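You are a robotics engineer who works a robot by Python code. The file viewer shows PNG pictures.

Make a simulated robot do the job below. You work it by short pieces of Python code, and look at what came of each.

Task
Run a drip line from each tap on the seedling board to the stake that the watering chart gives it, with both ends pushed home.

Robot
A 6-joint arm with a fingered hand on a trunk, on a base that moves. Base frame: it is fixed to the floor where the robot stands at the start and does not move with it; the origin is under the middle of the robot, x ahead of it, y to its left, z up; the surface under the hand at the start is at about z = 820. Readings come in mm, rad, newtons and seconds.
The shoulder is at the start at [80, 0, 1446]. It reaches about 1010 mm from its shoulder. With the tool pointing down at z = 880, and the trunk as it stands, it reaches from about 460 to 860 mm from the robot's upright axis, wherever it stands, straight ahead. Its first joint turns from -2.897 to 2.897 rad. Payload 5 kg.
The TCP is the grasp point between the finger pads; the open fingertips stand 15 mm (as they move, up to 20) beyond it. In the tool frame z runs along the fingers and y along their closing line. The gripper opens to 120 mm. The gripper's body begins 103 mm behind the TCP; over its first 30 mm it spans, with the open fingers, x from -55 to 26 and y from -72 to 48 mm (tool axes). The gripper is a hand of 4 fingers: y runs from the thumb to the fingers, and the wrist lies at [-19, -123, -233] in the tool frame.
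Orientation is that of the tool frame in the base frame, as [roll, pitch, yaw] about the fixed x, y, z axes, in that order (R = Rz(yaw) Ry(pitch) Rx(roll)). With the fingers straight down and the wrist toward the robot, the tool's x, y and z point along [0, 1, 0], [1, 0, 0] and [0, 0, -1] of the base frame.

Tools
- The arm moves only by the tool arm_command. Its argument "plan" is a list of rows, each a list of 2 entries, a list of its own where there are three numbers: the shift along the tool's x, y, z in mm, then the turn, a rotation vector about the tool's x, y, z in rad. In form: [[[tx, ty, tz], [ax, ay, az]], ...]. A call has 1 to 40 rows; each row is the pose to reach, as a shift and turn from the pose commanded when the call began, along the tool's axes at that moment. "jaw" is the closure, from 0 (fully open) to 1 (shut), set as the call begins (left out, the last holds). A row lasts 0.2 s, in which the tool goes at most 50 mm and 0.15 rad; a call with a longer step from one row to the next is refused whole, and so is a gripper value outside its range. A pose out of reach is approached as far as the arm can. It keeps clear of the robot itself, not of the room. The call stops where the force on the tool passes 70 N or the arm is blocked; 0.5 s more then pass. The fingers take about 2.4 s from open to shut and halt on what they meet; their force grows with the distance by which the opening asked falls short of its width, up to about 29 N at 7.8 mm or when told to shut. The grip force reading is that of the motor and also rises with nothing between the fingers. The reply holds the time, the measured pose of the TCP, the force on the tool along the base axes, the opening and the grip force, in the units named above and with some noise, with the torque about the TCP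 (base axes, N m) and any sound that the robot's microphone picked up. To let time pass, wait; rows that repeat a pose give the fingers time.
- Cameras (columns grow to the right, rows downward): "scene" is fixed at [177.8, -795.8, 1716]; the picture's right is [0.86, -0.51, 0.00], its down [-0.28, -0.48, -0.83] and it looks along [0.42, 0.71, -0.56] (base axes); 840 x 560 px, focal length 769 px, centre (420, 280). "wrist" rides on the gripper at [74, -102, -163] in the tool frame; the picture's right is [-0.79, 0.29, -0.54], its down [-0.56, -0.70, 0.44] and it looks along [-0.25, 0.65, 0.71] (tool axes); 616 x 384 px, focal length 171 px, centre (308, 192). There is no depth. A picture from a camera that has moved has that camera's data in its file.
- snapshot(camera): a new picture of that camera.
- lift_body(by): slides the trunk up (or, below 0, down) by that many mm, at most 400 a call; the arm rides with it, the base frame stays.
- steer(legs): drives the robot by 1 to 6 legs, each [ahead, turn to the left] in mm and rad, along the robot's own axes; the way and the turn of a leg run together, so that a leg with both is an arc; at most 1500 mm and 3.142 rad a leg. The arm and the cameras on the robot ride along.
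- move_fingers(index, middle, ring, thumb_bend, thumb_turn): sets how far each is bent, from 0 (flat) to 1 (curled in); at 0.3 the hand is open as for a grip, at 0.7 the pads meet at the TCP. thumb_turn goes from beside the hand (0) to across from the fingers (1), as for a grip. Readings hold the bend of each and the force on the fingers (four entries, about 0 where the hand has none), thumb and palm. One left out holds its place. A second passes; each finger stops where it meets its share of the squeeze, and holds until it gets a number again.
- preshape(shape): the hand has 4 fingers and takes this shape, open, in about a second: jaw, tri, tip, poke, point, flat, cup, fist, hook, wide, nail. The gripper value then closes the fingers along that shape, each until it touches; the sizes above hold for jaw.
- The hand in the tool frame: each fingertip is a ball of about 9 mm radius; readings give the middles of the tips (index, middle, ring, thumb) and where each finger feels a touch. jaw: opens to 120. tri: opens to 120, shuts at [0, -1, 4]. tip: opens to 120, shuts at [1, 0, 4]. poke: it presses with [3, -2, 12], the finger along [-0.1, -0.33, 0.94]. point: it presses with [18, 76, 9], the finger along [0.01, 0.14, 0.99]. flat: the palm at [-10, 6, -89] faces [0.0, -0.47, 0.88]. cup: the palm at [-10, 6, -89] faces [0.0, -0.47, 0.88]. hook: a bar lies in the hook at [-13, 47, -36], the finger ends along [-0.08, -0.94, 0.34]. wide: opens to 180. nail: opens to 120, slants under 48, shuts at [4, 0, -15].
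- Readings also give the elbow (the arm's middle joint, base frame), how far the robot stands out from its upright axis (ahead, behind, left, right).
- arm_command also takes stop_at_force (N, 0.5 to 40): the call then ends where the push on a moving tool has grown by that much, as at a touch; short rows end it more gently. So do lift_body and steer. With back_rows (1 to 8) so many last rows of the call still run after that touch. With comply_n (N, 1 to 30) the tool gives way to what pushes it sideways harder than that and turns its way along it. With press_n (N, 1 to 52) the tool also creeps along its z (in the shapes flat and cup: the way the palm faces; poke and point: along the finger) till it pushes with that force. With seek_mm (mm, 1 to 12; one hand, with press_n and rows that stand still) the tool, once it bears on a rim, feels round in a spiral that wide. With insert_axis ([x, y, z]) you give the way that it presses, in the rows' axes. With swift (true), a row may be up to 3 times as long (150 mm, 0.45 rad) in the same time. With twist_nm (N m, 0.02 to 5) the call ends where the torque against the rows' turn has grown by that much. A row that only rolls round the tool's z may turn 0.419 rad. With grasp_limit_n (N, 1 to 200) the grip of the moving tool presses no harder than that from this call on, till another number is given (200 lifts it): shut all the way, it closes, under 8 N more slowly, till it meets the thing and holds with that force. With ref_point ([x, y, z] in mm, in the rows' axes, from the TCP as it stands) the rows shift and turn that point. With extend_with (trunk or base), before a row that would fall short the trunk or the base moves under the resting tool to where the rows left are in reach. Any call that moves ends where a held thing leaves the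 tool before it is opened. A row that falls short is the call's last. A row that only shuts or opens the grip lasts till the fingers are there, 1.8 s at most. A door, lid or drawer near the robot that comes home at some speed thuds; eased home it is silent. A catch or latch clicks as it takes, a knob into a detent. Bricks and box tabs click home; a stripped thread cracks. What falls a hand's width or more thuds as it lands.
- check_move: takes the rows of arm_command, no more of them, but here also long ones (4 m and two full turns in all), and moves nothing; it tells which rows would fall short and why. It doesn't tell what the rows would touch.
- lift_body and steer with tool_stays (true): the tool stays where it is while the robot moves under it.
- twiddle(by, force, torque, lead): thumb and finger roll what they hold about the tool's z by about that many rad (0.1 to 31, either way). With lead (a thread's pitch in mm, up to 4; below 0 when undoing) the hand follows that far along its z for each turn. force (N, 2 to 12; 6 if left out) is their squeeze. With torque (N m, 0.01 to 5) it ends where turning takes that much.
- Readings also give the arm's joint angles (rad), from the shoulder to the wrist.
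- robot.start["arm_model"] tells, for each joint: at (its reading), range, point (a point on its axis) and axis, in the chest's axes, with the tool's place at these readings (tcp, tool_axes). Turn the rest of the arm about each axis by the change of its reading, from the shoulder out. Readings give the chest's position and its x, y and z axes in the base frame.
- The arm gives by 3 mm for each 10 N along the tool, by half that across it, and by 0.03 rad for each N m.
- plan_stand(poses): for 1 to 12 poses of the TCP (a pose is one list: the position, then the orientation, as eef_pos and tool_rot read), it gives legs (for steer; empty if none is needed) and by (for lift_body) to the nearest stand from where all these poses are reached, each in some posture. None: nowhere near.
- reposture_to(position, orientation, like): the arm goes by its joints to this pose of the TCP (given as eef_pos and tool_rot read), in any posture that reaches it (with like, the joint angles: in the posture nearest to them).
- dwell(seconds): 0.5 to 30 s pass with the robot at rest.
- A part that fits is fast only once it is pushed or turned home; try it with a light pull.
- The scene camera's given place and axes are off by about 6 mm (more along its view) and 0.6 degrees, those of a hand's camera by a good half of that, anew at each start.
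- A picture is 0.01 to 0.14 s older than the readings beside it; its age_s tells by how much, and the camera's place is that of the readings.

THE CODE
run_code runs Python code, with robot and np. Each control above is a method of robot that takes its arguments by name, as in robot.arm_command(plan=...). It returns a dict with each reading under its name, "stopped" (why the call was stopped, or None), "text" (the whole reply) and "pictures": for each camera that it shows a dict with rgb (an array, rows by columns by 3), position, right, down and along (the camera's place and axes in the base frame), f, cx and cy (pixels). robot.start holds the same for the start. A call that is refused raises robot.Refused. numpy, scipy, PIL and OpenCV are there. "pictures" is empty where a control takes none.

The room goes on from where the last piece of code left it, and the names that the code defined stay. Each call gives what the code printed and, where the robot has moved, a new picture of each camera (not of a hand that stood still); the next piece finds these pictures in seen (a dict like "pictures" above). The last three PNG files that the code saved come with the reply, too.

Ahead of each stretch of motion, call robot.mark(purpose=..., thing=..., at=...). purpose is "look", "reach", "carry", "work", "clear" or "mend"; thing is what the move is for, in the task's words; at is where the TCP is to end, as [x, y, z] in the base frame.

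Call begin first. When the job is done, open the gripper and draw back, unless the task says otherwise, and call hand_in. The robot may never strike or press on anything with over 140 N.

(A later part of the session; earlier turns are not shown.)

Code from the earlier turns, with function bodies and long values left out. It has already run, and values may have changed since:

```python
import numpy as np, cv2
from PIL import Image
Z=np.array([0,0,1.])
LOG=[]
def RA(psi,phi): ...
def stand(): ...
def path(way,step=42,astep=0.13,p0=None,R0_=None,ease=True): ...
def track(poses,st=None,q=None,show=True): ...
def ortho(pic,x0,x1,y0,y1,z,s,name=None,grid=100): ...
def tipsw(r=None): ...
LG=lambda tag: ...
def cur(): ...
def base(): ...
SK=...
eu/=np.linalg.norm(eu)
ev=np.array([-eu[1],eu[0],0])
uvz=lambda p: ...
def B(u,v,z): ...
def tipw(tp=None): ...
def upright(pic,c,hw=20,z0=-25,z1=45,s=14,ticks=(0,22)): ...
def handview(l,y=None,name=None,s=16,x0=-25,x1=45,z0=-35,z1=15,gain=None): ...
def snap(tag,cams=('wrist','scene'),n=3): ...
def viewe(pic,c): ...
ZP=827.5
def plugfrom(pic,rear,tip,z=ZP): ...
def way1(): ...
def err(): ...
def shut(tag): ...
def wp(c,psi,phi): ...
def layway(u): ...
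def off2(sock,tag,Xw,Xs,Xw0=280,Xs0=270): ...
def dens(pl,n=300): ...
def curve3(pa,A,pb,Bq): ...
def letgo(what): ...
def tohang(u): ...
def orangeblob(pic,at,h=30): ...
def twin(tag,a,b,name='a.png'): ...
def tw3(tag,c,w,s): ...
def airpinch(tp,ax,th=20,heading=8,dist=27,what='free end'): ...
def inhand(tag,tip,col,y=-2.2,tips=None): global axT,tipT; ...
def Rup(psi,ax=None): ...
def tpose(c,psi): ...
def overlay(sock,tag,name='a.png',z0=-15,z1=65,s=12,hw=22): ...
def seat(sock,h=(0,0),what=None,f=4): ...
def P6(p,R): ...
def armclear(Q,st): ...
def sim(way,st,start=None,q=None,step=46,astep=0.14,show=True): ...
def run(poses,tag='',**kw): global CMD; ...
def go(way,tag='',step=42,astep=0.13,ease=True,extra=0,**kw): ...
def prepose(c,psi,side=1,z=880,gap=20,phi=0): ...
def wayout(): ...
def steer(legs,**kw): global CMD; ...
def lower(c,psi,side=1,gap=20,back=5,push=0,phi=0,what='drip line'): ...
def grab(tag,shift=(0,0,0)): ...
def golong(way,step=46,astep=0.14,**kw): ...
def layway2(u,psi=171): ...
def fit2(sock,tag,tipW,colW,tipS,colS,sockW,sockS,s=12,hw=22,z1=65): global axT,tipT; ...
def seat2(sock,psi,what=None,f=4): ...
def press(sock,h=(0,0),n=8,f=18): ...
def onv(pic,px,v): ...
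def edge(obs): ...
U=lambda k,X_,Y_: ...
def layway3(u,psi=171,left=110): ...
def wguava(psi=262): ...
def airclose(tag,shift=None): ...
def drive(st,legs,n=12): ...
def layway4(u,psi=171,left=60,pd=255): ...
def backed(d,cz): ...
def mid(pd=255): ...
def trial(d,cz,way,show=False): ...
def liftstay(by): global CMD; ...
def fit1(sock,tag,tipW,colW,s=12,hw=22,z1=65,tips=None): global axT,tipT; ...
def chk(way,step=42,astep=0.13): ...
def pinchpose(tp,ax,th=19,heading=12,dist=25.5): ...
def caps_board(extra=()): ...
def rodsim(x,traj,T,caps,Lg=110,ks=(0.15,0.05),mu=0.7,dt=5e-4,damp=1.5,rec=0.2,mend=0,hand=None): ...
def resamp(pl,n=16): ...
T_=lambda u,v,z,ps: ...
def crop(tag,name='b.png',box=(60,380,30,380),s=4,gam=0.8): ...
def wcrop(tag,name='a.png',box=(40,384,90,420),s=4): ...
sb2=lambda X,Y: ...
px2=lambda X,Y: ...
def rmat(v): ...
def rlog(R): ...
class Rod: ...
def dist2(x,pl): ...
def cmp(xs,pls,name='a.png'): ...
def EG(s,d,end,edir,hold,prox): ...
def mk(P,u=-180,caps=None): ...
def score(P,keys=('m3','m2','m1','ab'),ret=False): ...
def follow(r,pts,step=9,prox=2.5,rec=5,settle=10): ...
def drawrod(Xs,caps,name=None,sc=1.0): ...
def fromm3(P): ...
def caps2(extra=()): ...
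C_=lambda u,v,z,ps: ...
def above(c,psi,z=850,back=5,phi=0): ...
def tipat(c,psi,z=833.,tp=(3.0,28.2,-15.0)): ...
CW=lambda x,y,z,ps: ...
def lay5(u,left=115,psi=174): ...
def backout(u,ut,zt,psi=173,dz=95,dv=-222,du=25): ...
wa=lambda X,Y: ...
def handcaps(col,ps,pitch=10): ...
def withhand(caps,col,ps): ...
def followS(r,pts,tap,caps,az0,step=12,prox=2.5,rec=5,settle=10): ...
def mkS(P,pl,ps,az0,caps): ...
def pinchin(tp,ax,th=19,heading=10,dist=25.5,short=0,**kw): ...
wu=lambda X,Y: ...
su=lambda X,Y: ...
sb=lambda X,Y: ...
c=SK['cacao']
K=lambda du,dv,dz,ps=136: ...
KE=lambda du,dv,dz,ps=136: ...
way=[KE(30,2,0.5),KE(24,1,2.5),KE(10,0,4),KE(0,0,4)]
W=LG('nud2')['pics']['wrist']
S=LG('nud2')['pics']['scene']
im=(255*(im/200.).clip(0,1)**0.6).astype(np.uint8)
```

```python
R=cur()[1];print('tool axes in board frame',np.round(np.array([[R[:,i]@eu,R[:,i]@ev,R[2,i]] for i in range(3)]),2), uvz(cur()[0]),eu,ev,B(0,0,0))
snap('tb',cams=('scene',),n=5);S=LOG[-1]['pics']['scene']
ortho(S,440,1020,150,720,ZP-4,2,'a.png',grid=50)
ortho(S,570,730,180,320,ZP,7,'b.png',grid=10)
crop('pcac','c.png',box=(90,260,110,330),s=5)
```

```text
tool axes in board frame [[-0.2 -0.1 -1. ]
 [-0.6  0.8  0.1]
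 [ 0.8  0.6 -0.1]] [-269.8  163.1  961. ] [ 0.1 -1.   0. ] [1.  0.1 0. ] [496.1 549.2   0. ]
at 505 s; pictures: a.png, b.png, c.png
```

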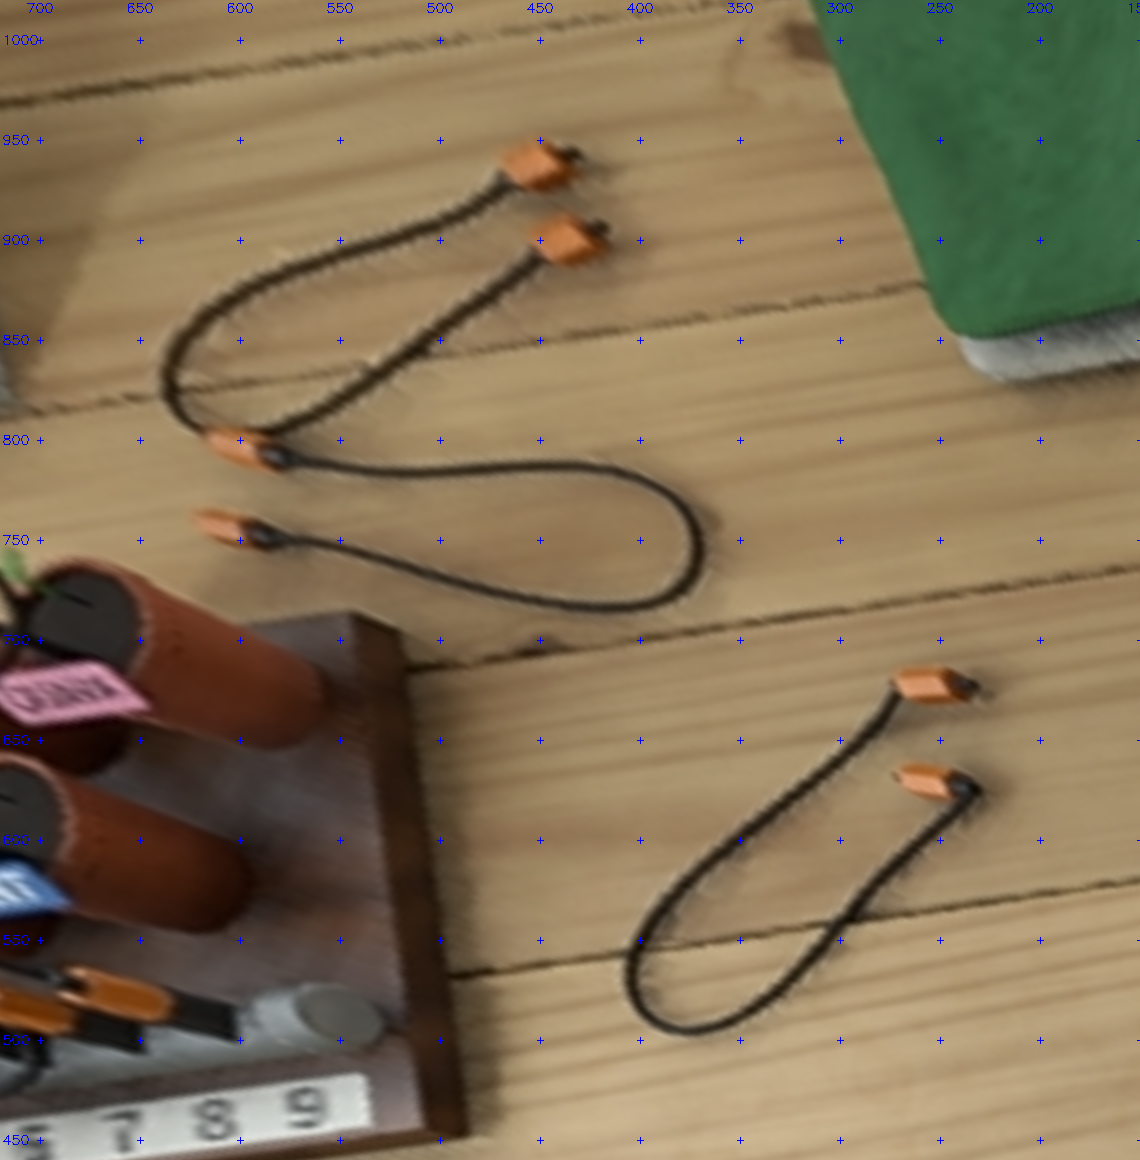

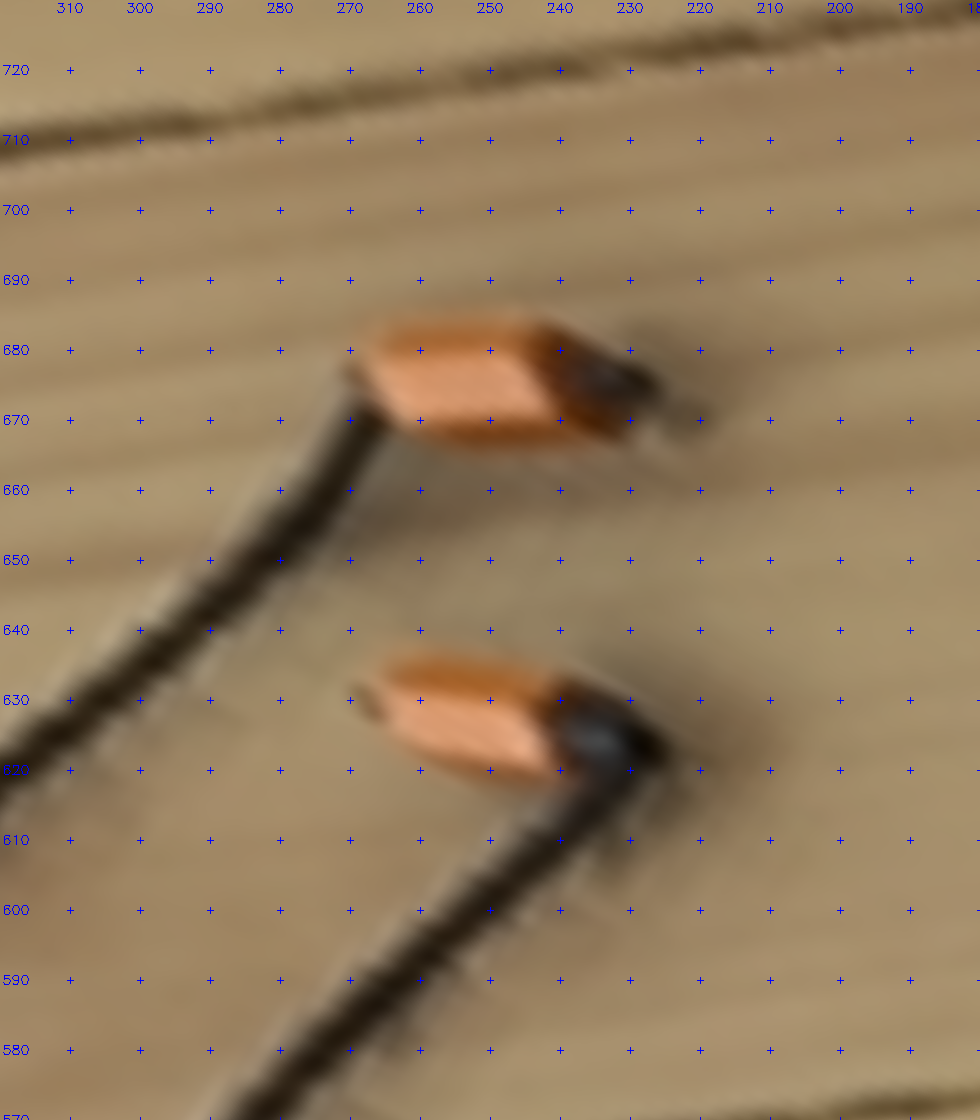

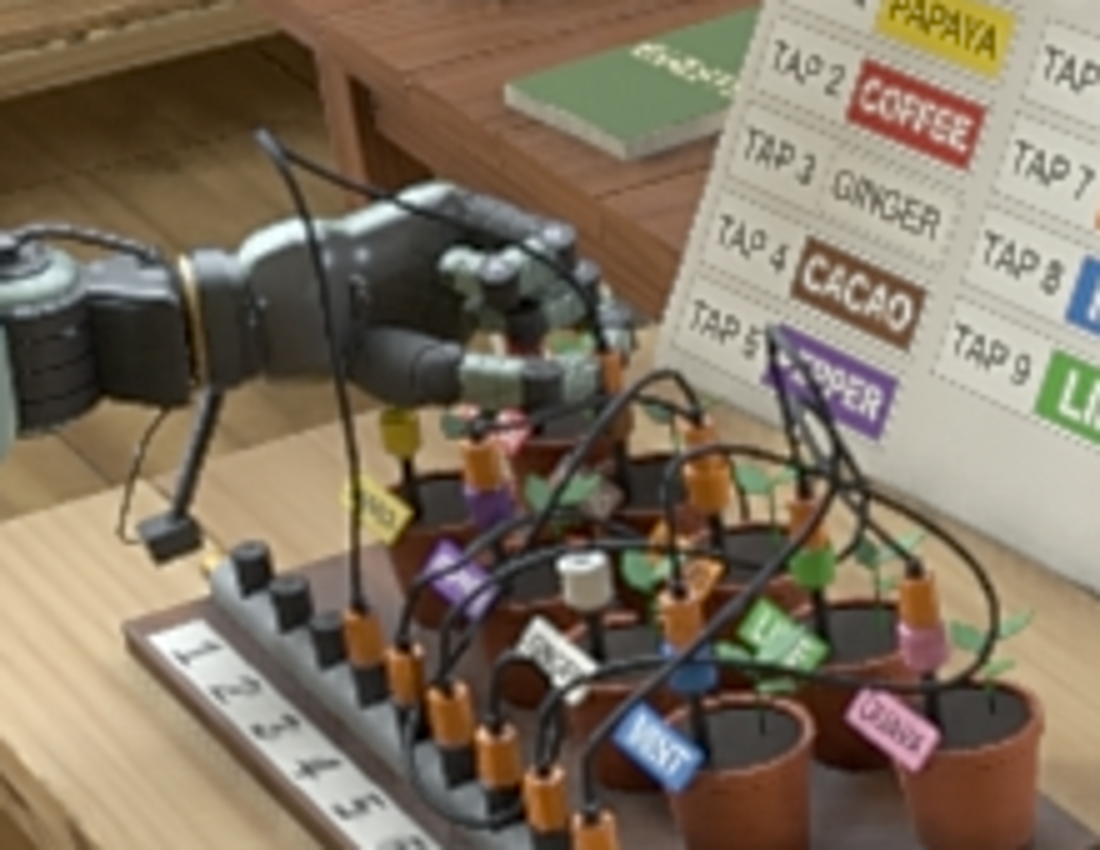

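```python
p,R=cur();way=[(p-30*R[:,2]+4*Z,R),(p-75*R[:,2]+22*Z,R),(p-130*R[:,2]+55*Z,R)]
print([uvz(w[0]) for w in way]);t=sim(way,stand());chk(way)
```

```text
[array([-292.9,  144.5,  969.6]), array([-327.6,  116.7,  994.5]), array([-370. ,   82.7, 1035.9])]
rows 5 margin 0.44 maxjump 0.06 elbow z 1054 wrist z 1013 end q [-0.85, 1.12, 0.0, 0.59, -1.4, -1.1, -0.07]
   clearance 29 [-386.  -89. 1013.]
every row is in reach
fingertips at the last pose, as now bent (base frame): [[523.0, 943.0, 1022.0], [475.0, 969.0, 1046.0], [470.0, 970.0, 1069.0], [503.0, 926.0, 1025.0]]
at 505 s; pictures: scene, wrist
```

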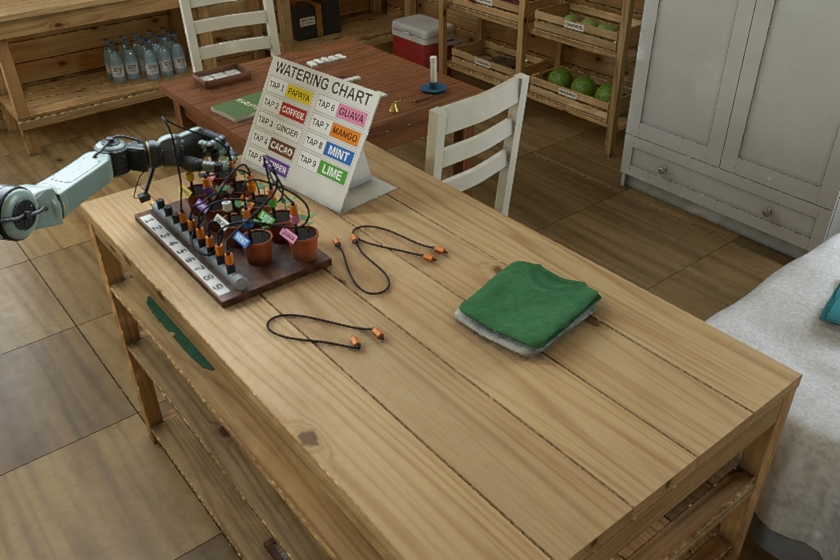

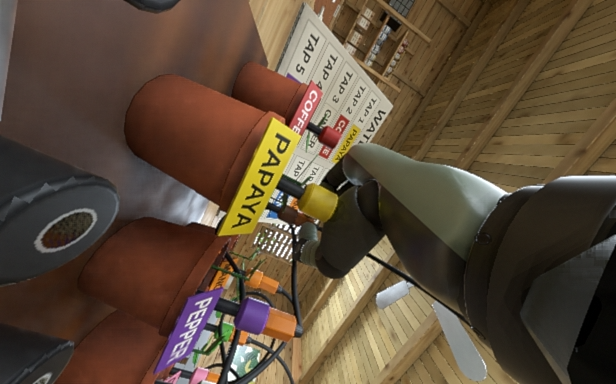

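```python
letgo('drip line 4 at the cacao stake')
p,R=cur();way=[(p-30*R[:,2]+4*Z,R),(B(-325,105,1000),R),(B(-345,45,1040),R)]
robot.mark(purpose='clear',thing='drip line 4 at the cacao stake',at=[float(v) for v in way[-1][0]])
go(way,step=35)
snap('r4');crop('r4','a.png',box=(70,300,80,340),s=4)
```

```text
t 505.5 pos [618.9 839.4 961.7] psi,phi 136.0 -81.0 F [-1.7, -0.3, 3.4] T [0.05, 0.09, 0.06] w 2.6 gf 28.9 ff [29.5, 0.1, 0.0, 0.0, 27.4, 0.0] stopped None
  tips [5.2, 9.8, -13.7] [0.4, -16.0, -16.1] q [-0.668, 1.063, 0.0, 0.515, -1.449, -0.904, 0.058] chest z 1211.5
  | mean force: [-1.69, -0.27, 7.5]
  | touch: [[2.0, 3.4, -8.3], -, -, [2.0, -8.9, -11.0]]
  | joints allow a turn about the tool's z of: [0.175, -0.524]
t 506.6 pos [618.3 837.8 958.2] psi,phi 136.0 -81.1 F [0.1, 0.4, 0.7] T [0.02, 0.03, 0.01] w 27.7 gf 0.0 ff [0.1, 0.0, 0.1, 0.0, 0.0, 0.1] stopped None
  tips [4.2, 23.1, -14.8] [2.7, -23.9, -17.1] q [-0.668, 1.061, 0.0, 0.51, -1.452, -0.906, 0.063] chest z 1211.6
  | mean force: [-0.21, -0.19, 1.51]
  | joints allow a turn about the tool's z of: [0.175, -0.524]
rows 6 margin 0.49 maxjump 0.13 elbow z 1000 wrist z 1011 end q [-0.86, 0.93, 0.0, 1.01, -1.29, -1.17, -0.32]
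t 508.2 pos [ 491.5  894.7 1041.4] psi,phi 136.1 -81.0 F [-0.9, 0.5, 0.4] T [0.01, -0.03, 0.02] w 27.6 gf 0.0 ff [0.1, 0.0, 0.0, 0.0, 0.1, 0.1] stopped None
  tips [4.2, 23.1, -14.8] [2.7, -23.9, -17.1] q [-0.862, 0.927, 0.0, 1.031, -1.285, -1.171, -0.332] chest z 1211.6
  | joints allow a turn about the tool's z of: [0.873, -1.047]
  err [-1.2 -2.4  1.4] [-0.1  0.2 -0.1]
at 508 s; pictures: scene, wrist, a.png
```

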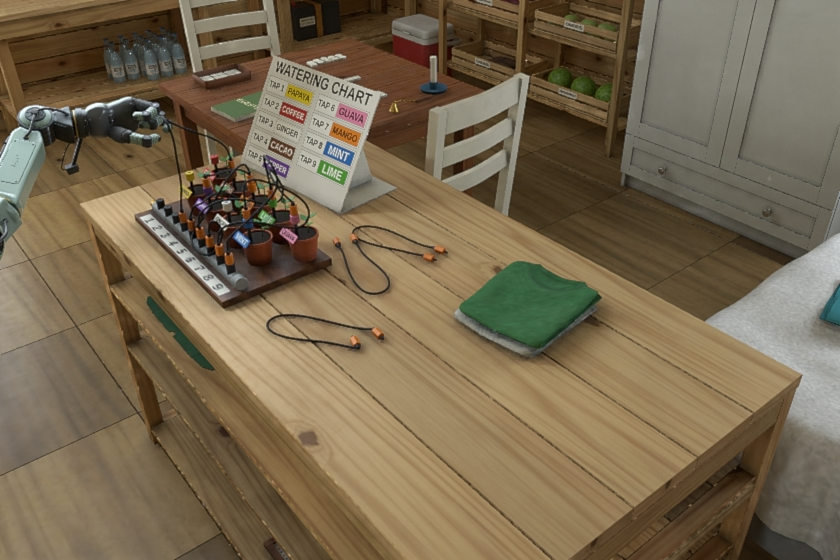

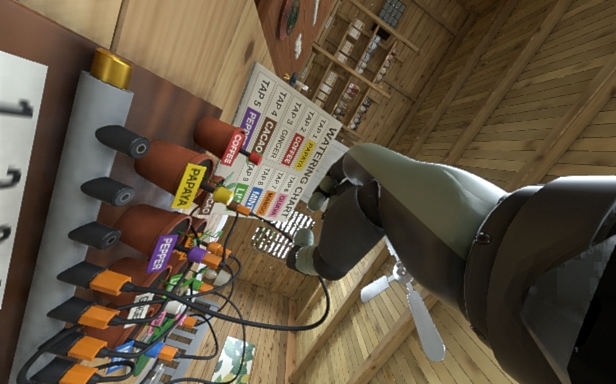

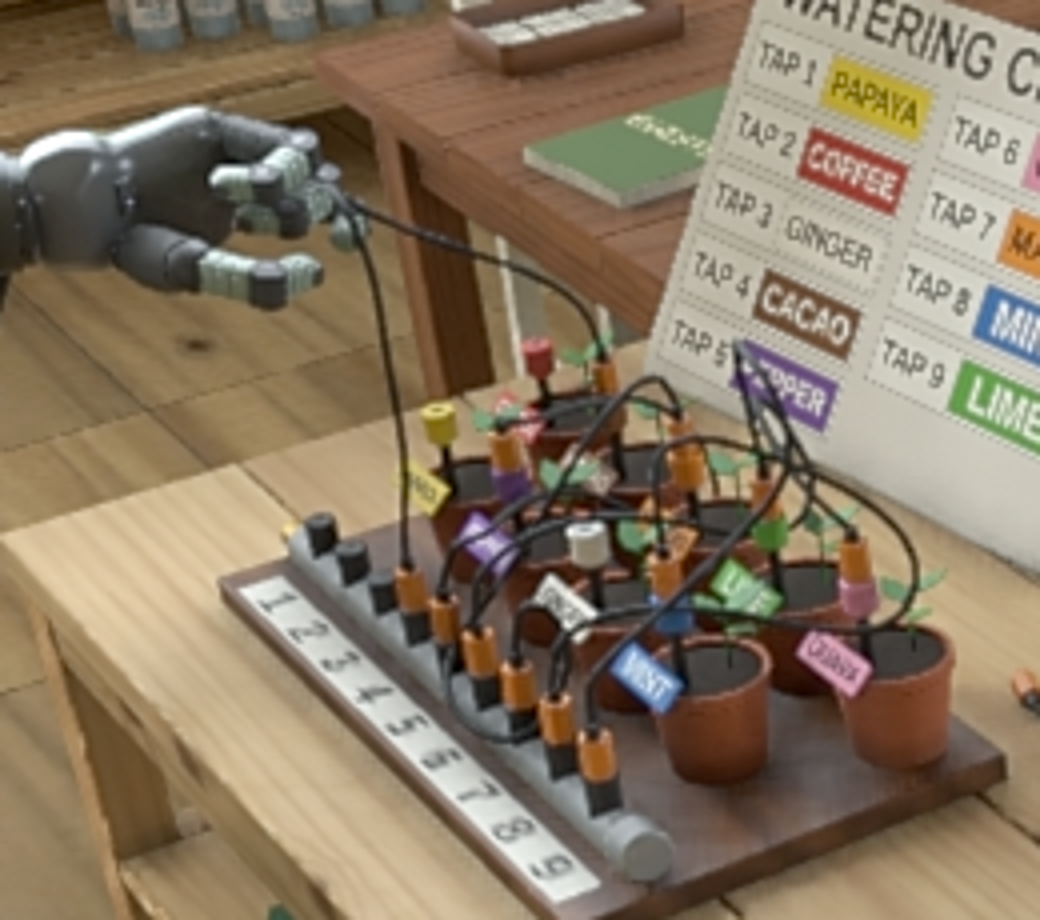

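```python
l=LG('r4');W=l['pics']['wrist'];S=l['pics']['scene']
im=W['rgb'].astype(float)[130:384,60:380];im=(255*(im/220).clip(0,1)**0.7).astype(np.uint8)
Image.fromarray(im).resize((320*4,254*4),Image.BICUBIC).save('a.png')
```

```text
at 508 s; pictures: a.png
```

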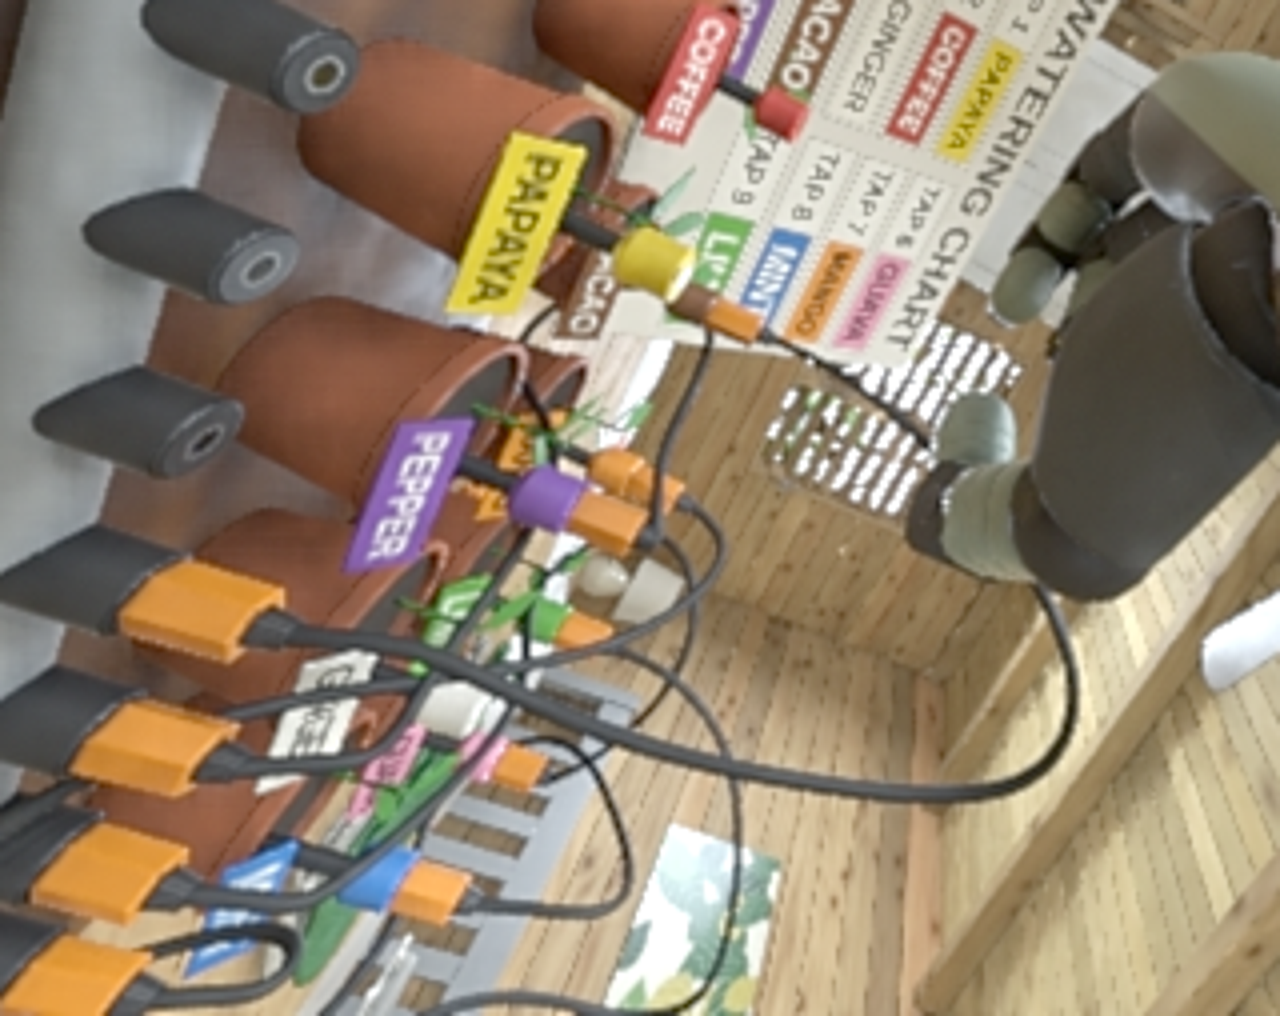

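```python
A=[(290,632),(400,650),(500,700),(620,745),(750,777),(880,795),(980,790),(1050,755),(1073,690),(1060,620),(930,440),(860,390),(780,340)]
A=[(60+(x+.5)/4-.5,130+(y+.5)/4-.5) for x,y in A]
Bq=[(405,565),(404,480),(398,400),(385,310),(370,255),(355,215),(340,195),(360,205),(420,232),(500,262),(560,285),(590,315),(602,355)]
Bq=[(80+(x+.5)/4-.5,70+(y+.5)/4-.5) for x,y in Bq]
curve3(W,A,S,Bq)
```

```text
[[-226.0, 0.0, 911.0]]
[[-226.0, 4.0, 933.0]]
[[-219.0, 6.0, 960.0]]
[[-215.0, 8.0, 993.0]]
[[-215.0, 12.0, 1031.0], [-118.0, 87.0, 1052.0]]
[[-220.0, 14.0, 1069.0], [-169.0, 56.0, 1091.0]]
[[-233.0, 16.0, 1097.0], [-221.0, 27.0, 1104.0]]
[[-254.0, 15.0, 1110.0], [-254.0, 15.0, 1110.0]]
[]
[[-289.0, 28.0, 1095.0], [-289.0, 28.0, 1096.0]]
[[-316.0, 47.0, 1036.0], [-293.0, 90.0, 1047.0]]
[[-320.0, 49.0, 1009.0], [-278.0, 135.0, 1019.0]]
[[-324.0, 50.0, 981.0], [-275.0, 154.0, 977.0]]
at 508 s; pictures: none, as the robot has not moved
```

```python
R=cur()[1]
cP2=(627,246)
way=[(B(-335,-50,1055),R),(B(-240,-135,1060),RA(134,-74)),(B(0,-140,1050),RA(120,-52)),(np.array([545,370,990.]),RA(95,-22)),(np.array([610,275,900.]),RA(70,-3)),above(cP2,66,868)]
t=sim(way,stand());chk(way)
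for ps in (30,45,60,80):
    print(ps,end=' ');track([above(cP2,ps,816)],stand(),t['q'])
```

```text
rows 22 margin 0.03 maxjump 0.18 elbow z 882 wrist z 1094 end q [0.32, 0.86, 0.0, 1.2, -0.13, -1.43, 0.2]
   clearance 157 [ 175. -129. 1112.]
every row is in reach
fingertips at the last pose, as now bent (base frame): [[648.0, 231.0, 885.0], [617.0, 227.0, 926.0], [605.0, 210.0, 936.0], [605.0, 249.0, 887.0]]
30 rows 1 margin 0.54 maxjump 0.71 elbow z 988 wrist z 1049 end q [0.21, 0.9, 0.0, 0.97, -0.52, -1.47, 0.91]
45 rows 1 margin 0.61 maxjump 0.42 elbow z 969 wrist z 1049 end q [0.25, 0.84, 0.0, 1.08, -0.38, -1.4, 0.62]
60 rows 1 margin 0.67 maxjump 0.13 elbow z 960 wrist z 1049 end q [0.3, 0.81, 0.0, 1.13, -0.21, -1.34, 0.33]
80 rows 1 margin 0.72 maxjump 0.26 elbow z 964 wrist z 1049 end q [0.37, 0.82, 0.0, 1.11, 0.04, -1.29, -0.07]
at 508 s; pictures: scene, wrist
```

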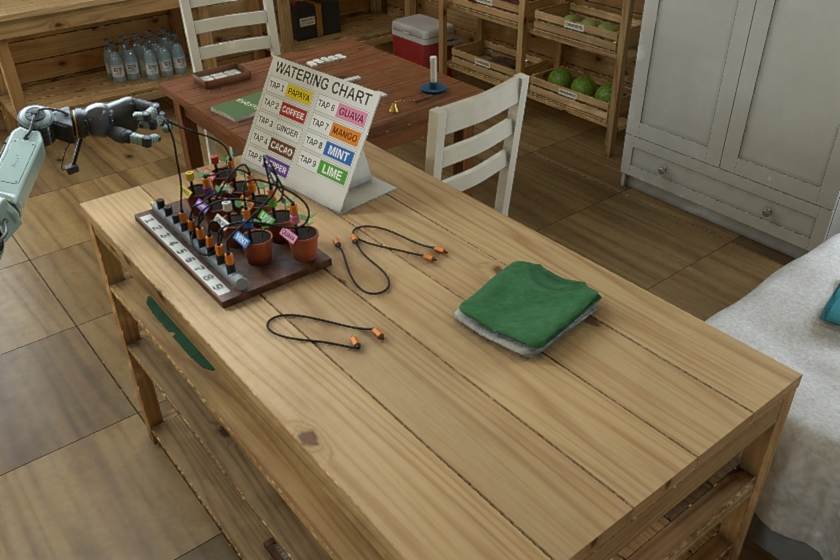

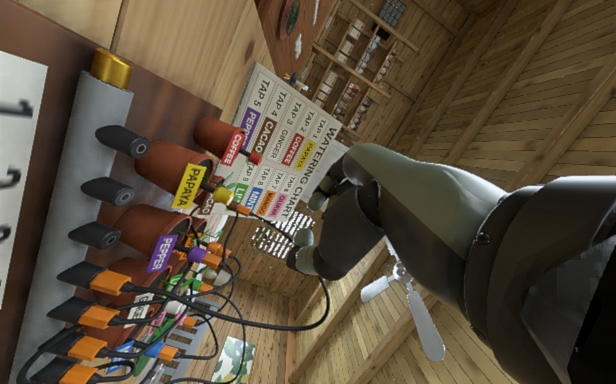

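```python
print(np.round(t['Q'][:,5],2))
way=[(B(-335,-50,1045),R),(B(-240,-125,1035),RA(136,-78)),(B(0,-130,1000),RA(126,-62)),(np.array([535,385,940.]),RA(100,-30)),(np.array([605,280,890.]),RA(72,-6)),above(cP2,66,866)]
t=sim(way,stand());print(np.round(t['Q'][:,5],2))
ps=path(way,42,0.13)
print([np.round(uvz(p+R_@[74,-102,-163])).tolist() for p,R_ in ps[::2]])
```

```text
[-1.2 -1.3 -1.4 -1.4 -1.5 -1.6 -1.6 -1.7 -1.8 -1.9 -1.9 -2.  -2.  -1.9 -1.9 -1.8 -1.8 -1.7 -1.7 -1.6 -1.5 -1.4]
rows 23 margin 0.24 maxjump 0.18 elbow z 841 wrist z 1091 end q [0.32, 0.86, 0.0, 1.2, -0.13, -1.42, 0.2]
   clearance 130 [ 120. -115. 1118.]
[-1.2 -1.3 -1.3 -1.4 -1.4 -1.5 -1.5 -1.5 -1.6 -1.6 -1.6 -1.7 -1.7 -1.7 -1.7 -1.7 -1.7 -1.7 -1.6 -1.6 -1.6 -1.5 -1.4]
[[-419.0, -162.0, 989.0], [-406.0, -241.0, 993.0], [-350.0, -299.0, 995.0], [-275.0, -318.0, 998.0], [-205.0, -320.0, 1003.0], [-140.0, -313.0, 1008.0], [-84.0, -280.0, 1015.0], [-43.0, -205.0, 1028.0], [1.0, -124.0, 1040.0], [53.0, -64.0, 1047.0], [95.0, -21.0, 1050.0], [151.0, 16.0, 1045.0], [210.0, 37.0, 1029.0]]
at 508 s; pictures: none, as the robot has not moved
```

```python
robot.mark(purpose='reach',thing='drip line for tap 3',at=[float(v) for v in way[-1][0]])
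go(way,step=46,astep=0.14)
snap('aL',cams=('wrist',));W=LG('aL')['pics']['wrist']
ortho(W,580,700,200,300,ZP,9,'a.png',grid=10)
```

```text
rows 23 margin 0.24 maxjump 0.18 elbow z 841 wrist z 1091 end q [0.32, 0.86, 0.0, 1.2, -0.13, -1.42, 0.2]
t 513.2 pos [625.  236.1 867.7] psi,phi 65.8 0.0 F [0.1, 0.5, 0.0] T [0.02, -0.03, 0.0] w 27.6 gf 0.0 ff [0.0, 0.1, 0.0, 0.0, 0.1, 0.0] stopped None
  tips [4.2, 23.1, -14.8] [2.7, -23.9, -17.1] q [0.321, 0.864, 0.0, 1.19, -0.133, -1.424, 0.199] chest z 1211.6
  | joints allow a turn about the tool's z of: [1.047, -1.222]
  err [-0.2 -1.   1.7] [0.  0.  0.2]
at 513 s; pictures: scene, wrist, a.png
```

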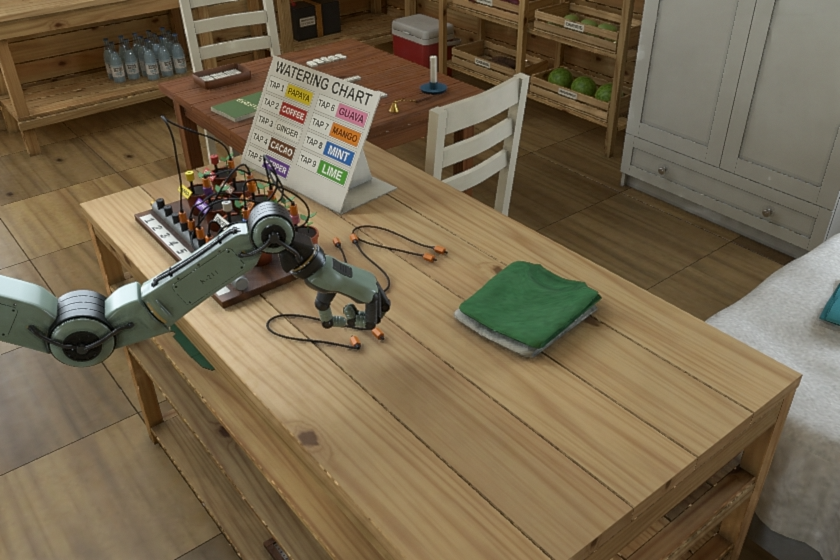

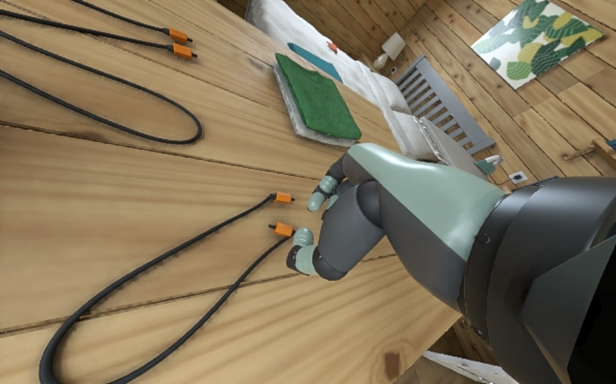

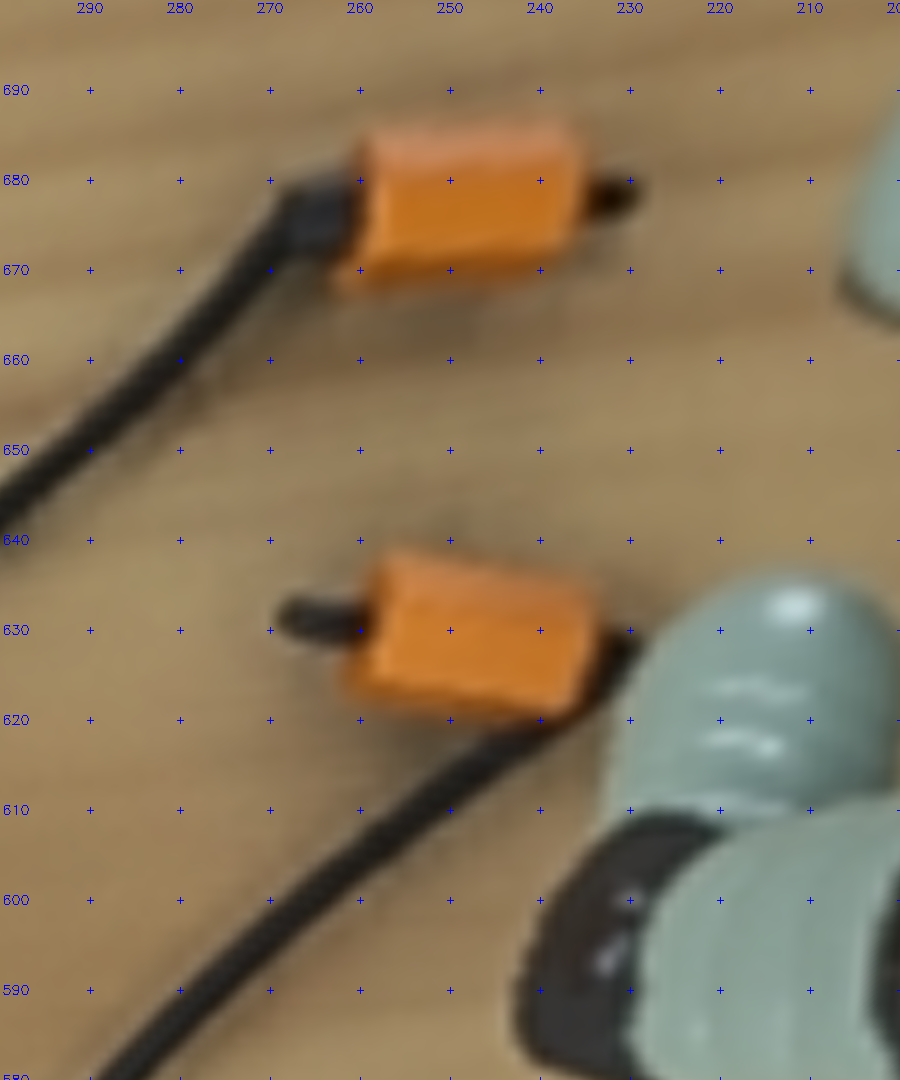

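```python
tpT=(2.7,-23.9,-17.1);e=err()*0.7
TT=lambda x,y,z,ps:(tipat((x,y),ps,z,tpT)[0]-e,RA(ps,0))
way=[TT(611,266,850,60),TT(611,265,834.3,58),TT(616,261,834,55),TT(627,261.5,834,46),TT(639,258,834,37)]
t=sim(way,stand(),step=12)
robot.mark(purpose='work',thing='drip line for tap 3: swing the folded plug out',at=[float(v) for v in way[-1][0]])
go(way,step=12,astep=0.08,stop_at_force=4)
print(tipsw()[[0,3]])
snap('aL2',cams=('wrist',));W=LG('aL2')['pics']['wrist']
ortho(W,580,700,200,300,ZP,9,'a.png',grid=10)
```

```text
rows 9 margin 0.59 maxjump 0.15 elbow z 965 wrist z 1050 end q [0.23, 0.98, 0.0, 0.81, -0.47, -1.34, 0.82]
   clearance 114 [ 209.  -61. 1040.]
rows 11 margin 0.59 maxjump 0.09 elbow z 965 wrist z 1050 end q [0.23, 0.98, 0.0, 0.81, -0.47, -1.34, 0.82]
t 516.9 pos [651.2 236.2 818.5] psi,phi 36.9 -0.1 F [-0.3, -0.4, 0.0] T [-0.01, 0.0, 0.0] w 27.6 gf 0.0 ff [0.0, 0.0, 0.1, 0.1, 0.0, 0.0] stopped None
  tips [4.2, 23.1, -14.8] [2.7, -23.9, -17.1] q [0.229, 0.983, 0.0, 0.799, -0.471, -1.333, 0.827] chest z 1211.5
  | joints allow a turn about the tool's z of: [0.349, -1.396]
  err [ 0.3 -1.1  1.7] [-0.1 -0.1  0.1]
[[668.4 220.3 833.3]
 [639.  257.  835.6]]
at 517 s; pictures: scene, wrist, a.png
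```

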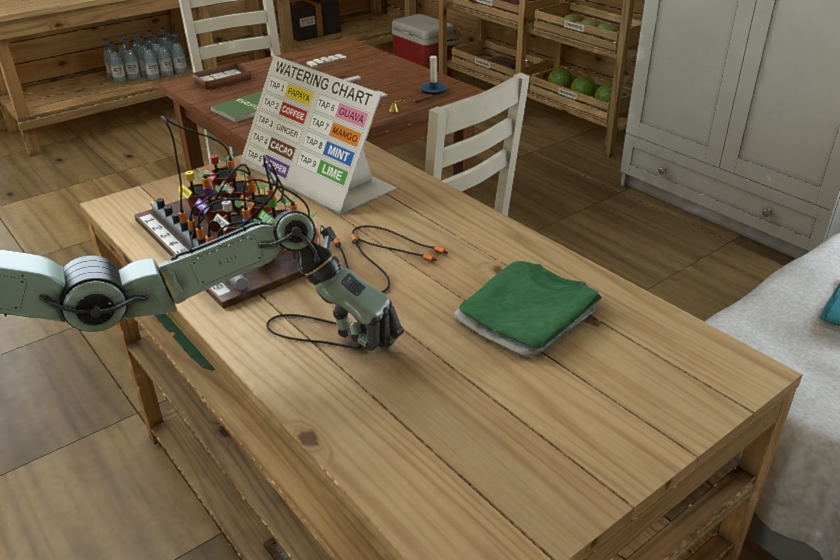

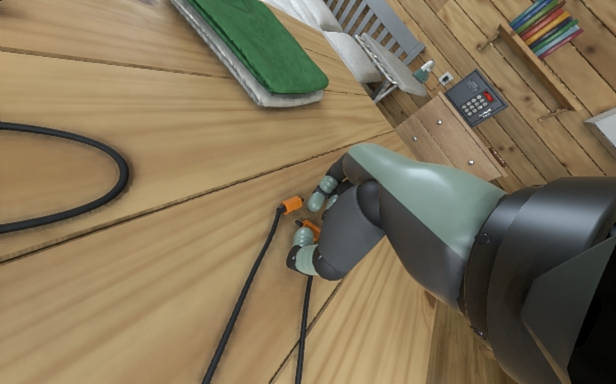

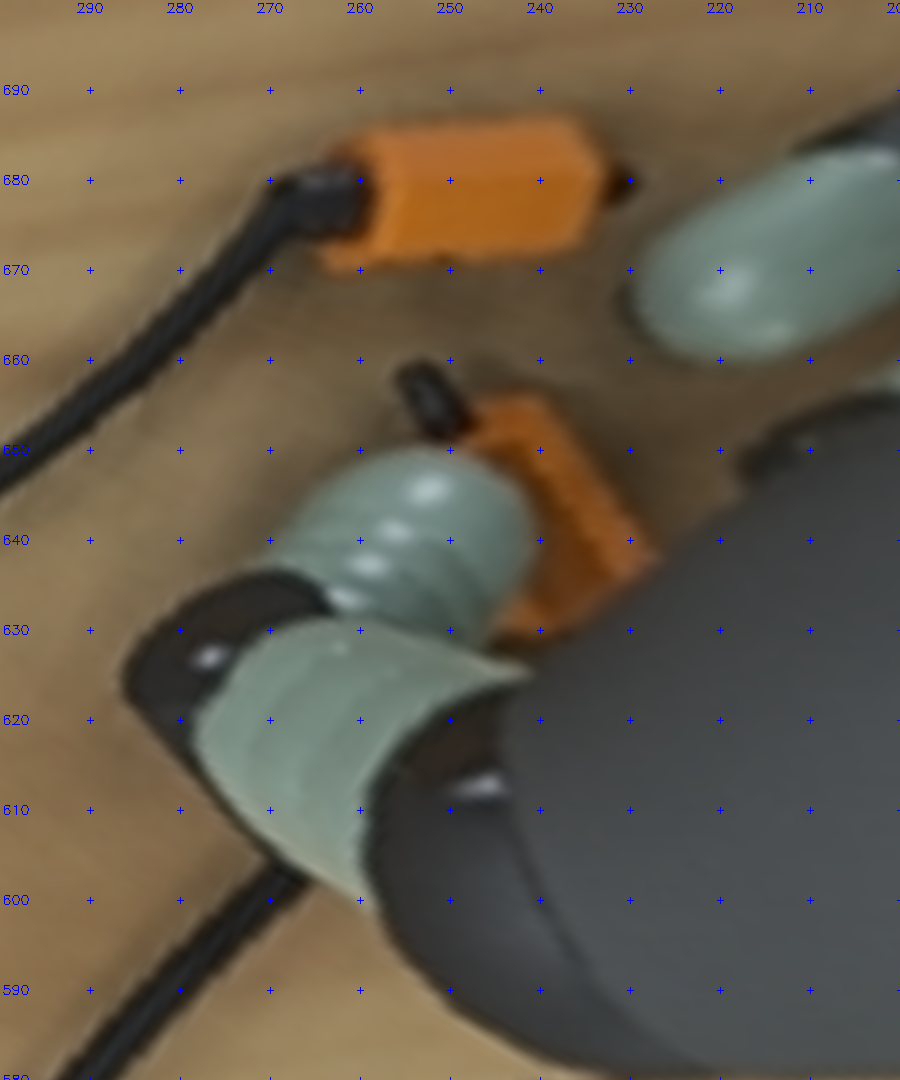

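```python
cP=(642.2,241.4);e=err()*[0.7,0.7,0]
p,R=above(cP,37,818.5);p=p-e
robot.mark(purpose='reach',thing='drip line for tap 3',at=[float(p[0]),float(p[1]),815.3])
p0=base()[0]
run([(p0*0.5+p*0.5,R),(p-1*Z,R),(p-4*Z,R),(p-7*Z,R),(p-10*Z,R)],stop_at_force=3)
print(tipsw()[[0,3]])
snap('aL3',cams=('wrist',));handview(LG('aL3'),y=-2.2,name='a.png');ortho(LG('aL3')['pics']['wrist'],580,700,200,300,ZP,9,'b.png',grid=10)
```

```text
rows 5 margin 0.62 maxjump 0.07 elbow z 994 wrist z 1042 end q [0.23, 0.91, 0.0, 0.91, -0.46, -1.37, 0.8]
t 518.9 pos [636.4 234.  814.3] psi,phi 36.9 -0.1 F [0.6, 0.1, 2.2] T [0.0, -0.06, -0.03] w 27.6 gf 0.0 ff [1.5, 0.0, 0.1, 0.0, 0.0, 0.0] stopped stopped in row 5: the force on the tool changed by as much as was asked; the commanded pose now lies on the row's line, as far along as the tool got
  tips [4.3, 21.7, -14.3] [2.7, -23.9, -17.1] q [0.234, 0.92, 0.0, 0.913, -0.464, -1.375, 0.798] chest z 1211.5
  | touch: [[8.9, 16.9, -5.1], -, -, -]
  | joints allow a turn about the tool's z of: [0.349, -1.571]
  | stopped in row 5: the force on the tool changed by as much as was asked; the commanded pose now lies on the row's line, as far along as the tool got
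[[652.9 219.3 828.7]
 [624.2 254.8 831.3]]
hand view y -2.2 x=X/16+-25 z=Y/16+-35
at 519 s; pictures: scene, wrist, a.png, b.png
```

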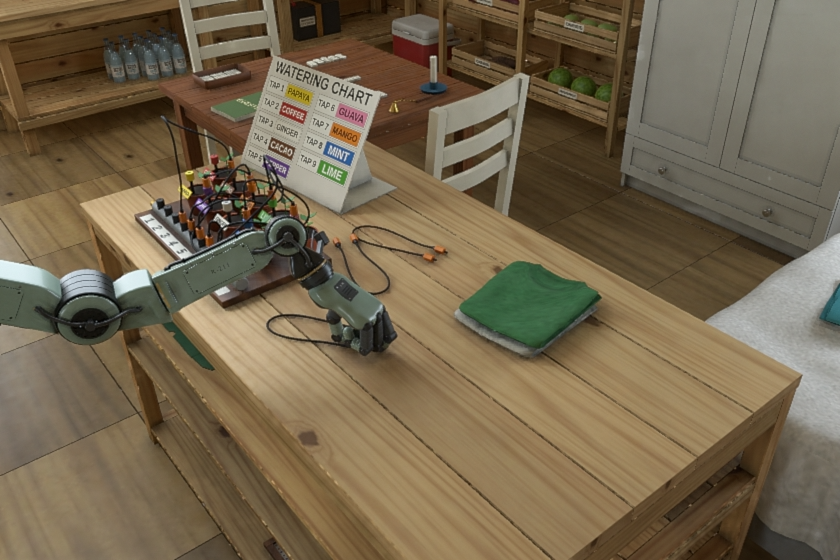

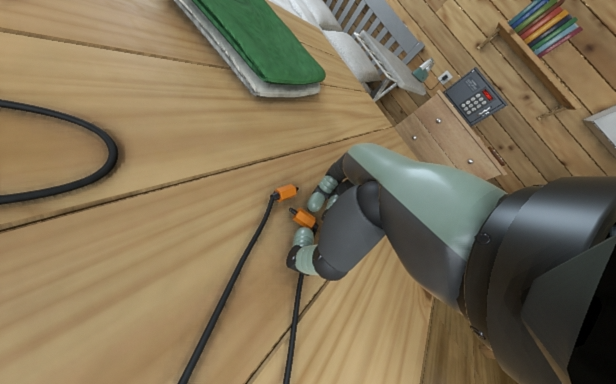

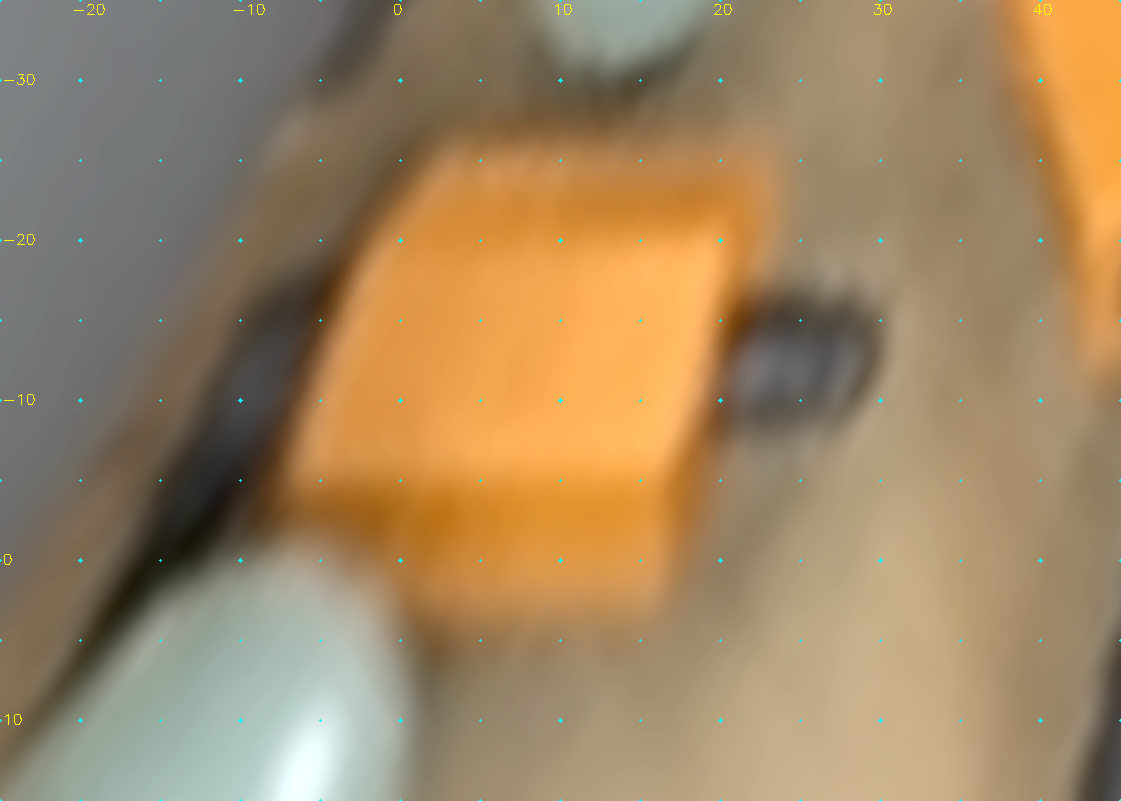

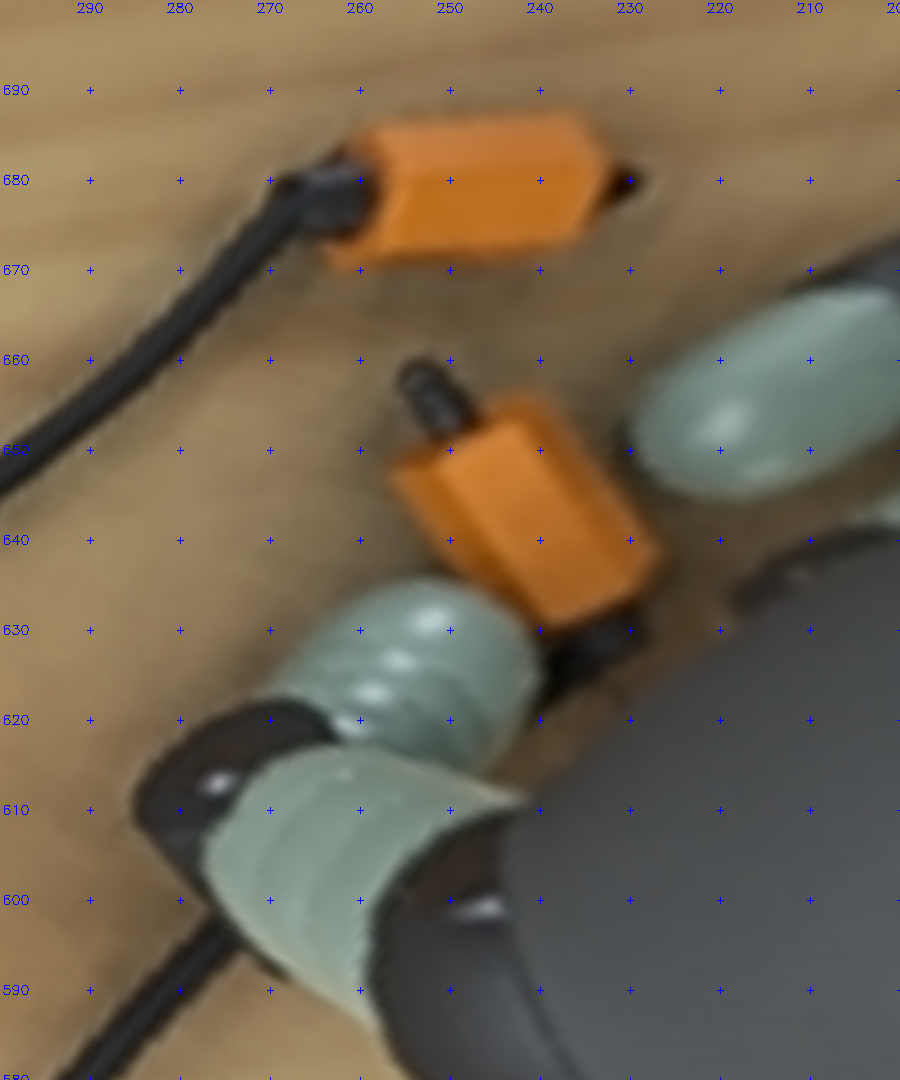

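```python
grab('gL')
```

```text
rows 2 margin 0.64 maxjump 0.00 elbow z 996 wrist z 1046 end q [0.23, 0.92, 0.0, 0.91, -0.46, -1.37, 0.8]
t 521.0 pos [635.9 234.  814.1] psi,phi 36.9 0.1 F [-0.3, 0.9, 3.7] T [0.01, -0.01, 0.02] w 10.0 gf 5.0 ff [5.9, 0.0, 0.0, 0.0, 5.0, 0.0] stopped None
  tips [4.4, 12.5, -14.9] [2.7, -16.7, -17.2] q [0.236, 0.918, 0.0, 0.916, -0.464, -1.374, 0.798] chest z 1212.6
  | mean force: [-0.31, -0.5, 3.82]
  | touch: [[6.7, 6.3, -10.9], -, -, [2.8, -10.5, -13.2]]
  | joints allow a turn about the tool's z of: [0.349, -1.571]
t 521.7 pos [635.7 233.7 815.1] psi,phi 36.9 0.1 F [-1.5, -0.9, 4.0] T [-0.01, -0.01, -0.01] w 9.1 gf 16.8 ff [17.5, 0.0, 0.0, 0.1, 17.1, 0.0] stopped None
  tips [5.4, 13.0, -15.2] [3.7, -15.6, -17.4] q [0.236, 0.918, 0.0, 0.916, -0.464, -1.375, 0.798] chest z 1212.6
  | mean force: [-0.72, -0.18, 3.76]
  | touch: [[5.9, 6.2, -13.1], -, -, [3.8, -9.4, -13.5]]
  | joints allow a turn about the tool's z of: [0.349, -1.571]
rows 4 margin 0.56 maxjump 0.02 elbow z 998 wrist z 1054 end q [0.23, 0.94, 0.0, 0.97, -0.46, -1.45, 0.76]
t 523.0 pos [637.1 234.4 848. ] psi,phi 36.9 -0.1 F [-0.3, -0.3, 0.2] T [-0.01, 0.01, 0.0] w 5.7 gf 11.7 ff [8.6, 0.1, 0.0, 0.1, 8.9, 0.1] stopped None
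  tips [5.3, 11.0, -14.5] [3.5, -15.0, -15.4] q [0.234, 0.944, 0.0, 0.963, -0.459, -1.442, 0.764] chest z 1212.0
  | touch: [[0.7, 5.6, -8.9], -, -, [2.1, -7.5, -8.3]]
  | joints allow a turn about the tool's z of: [0.524, -1.571]
  err [ 1.4  0.7 -2.1] [-0.  -0.1 -0. ]
hand view y -2.2 x=X/16+-25 z=Y/16+-35
at 523 s; pictures: scene, wrist, a.png
```

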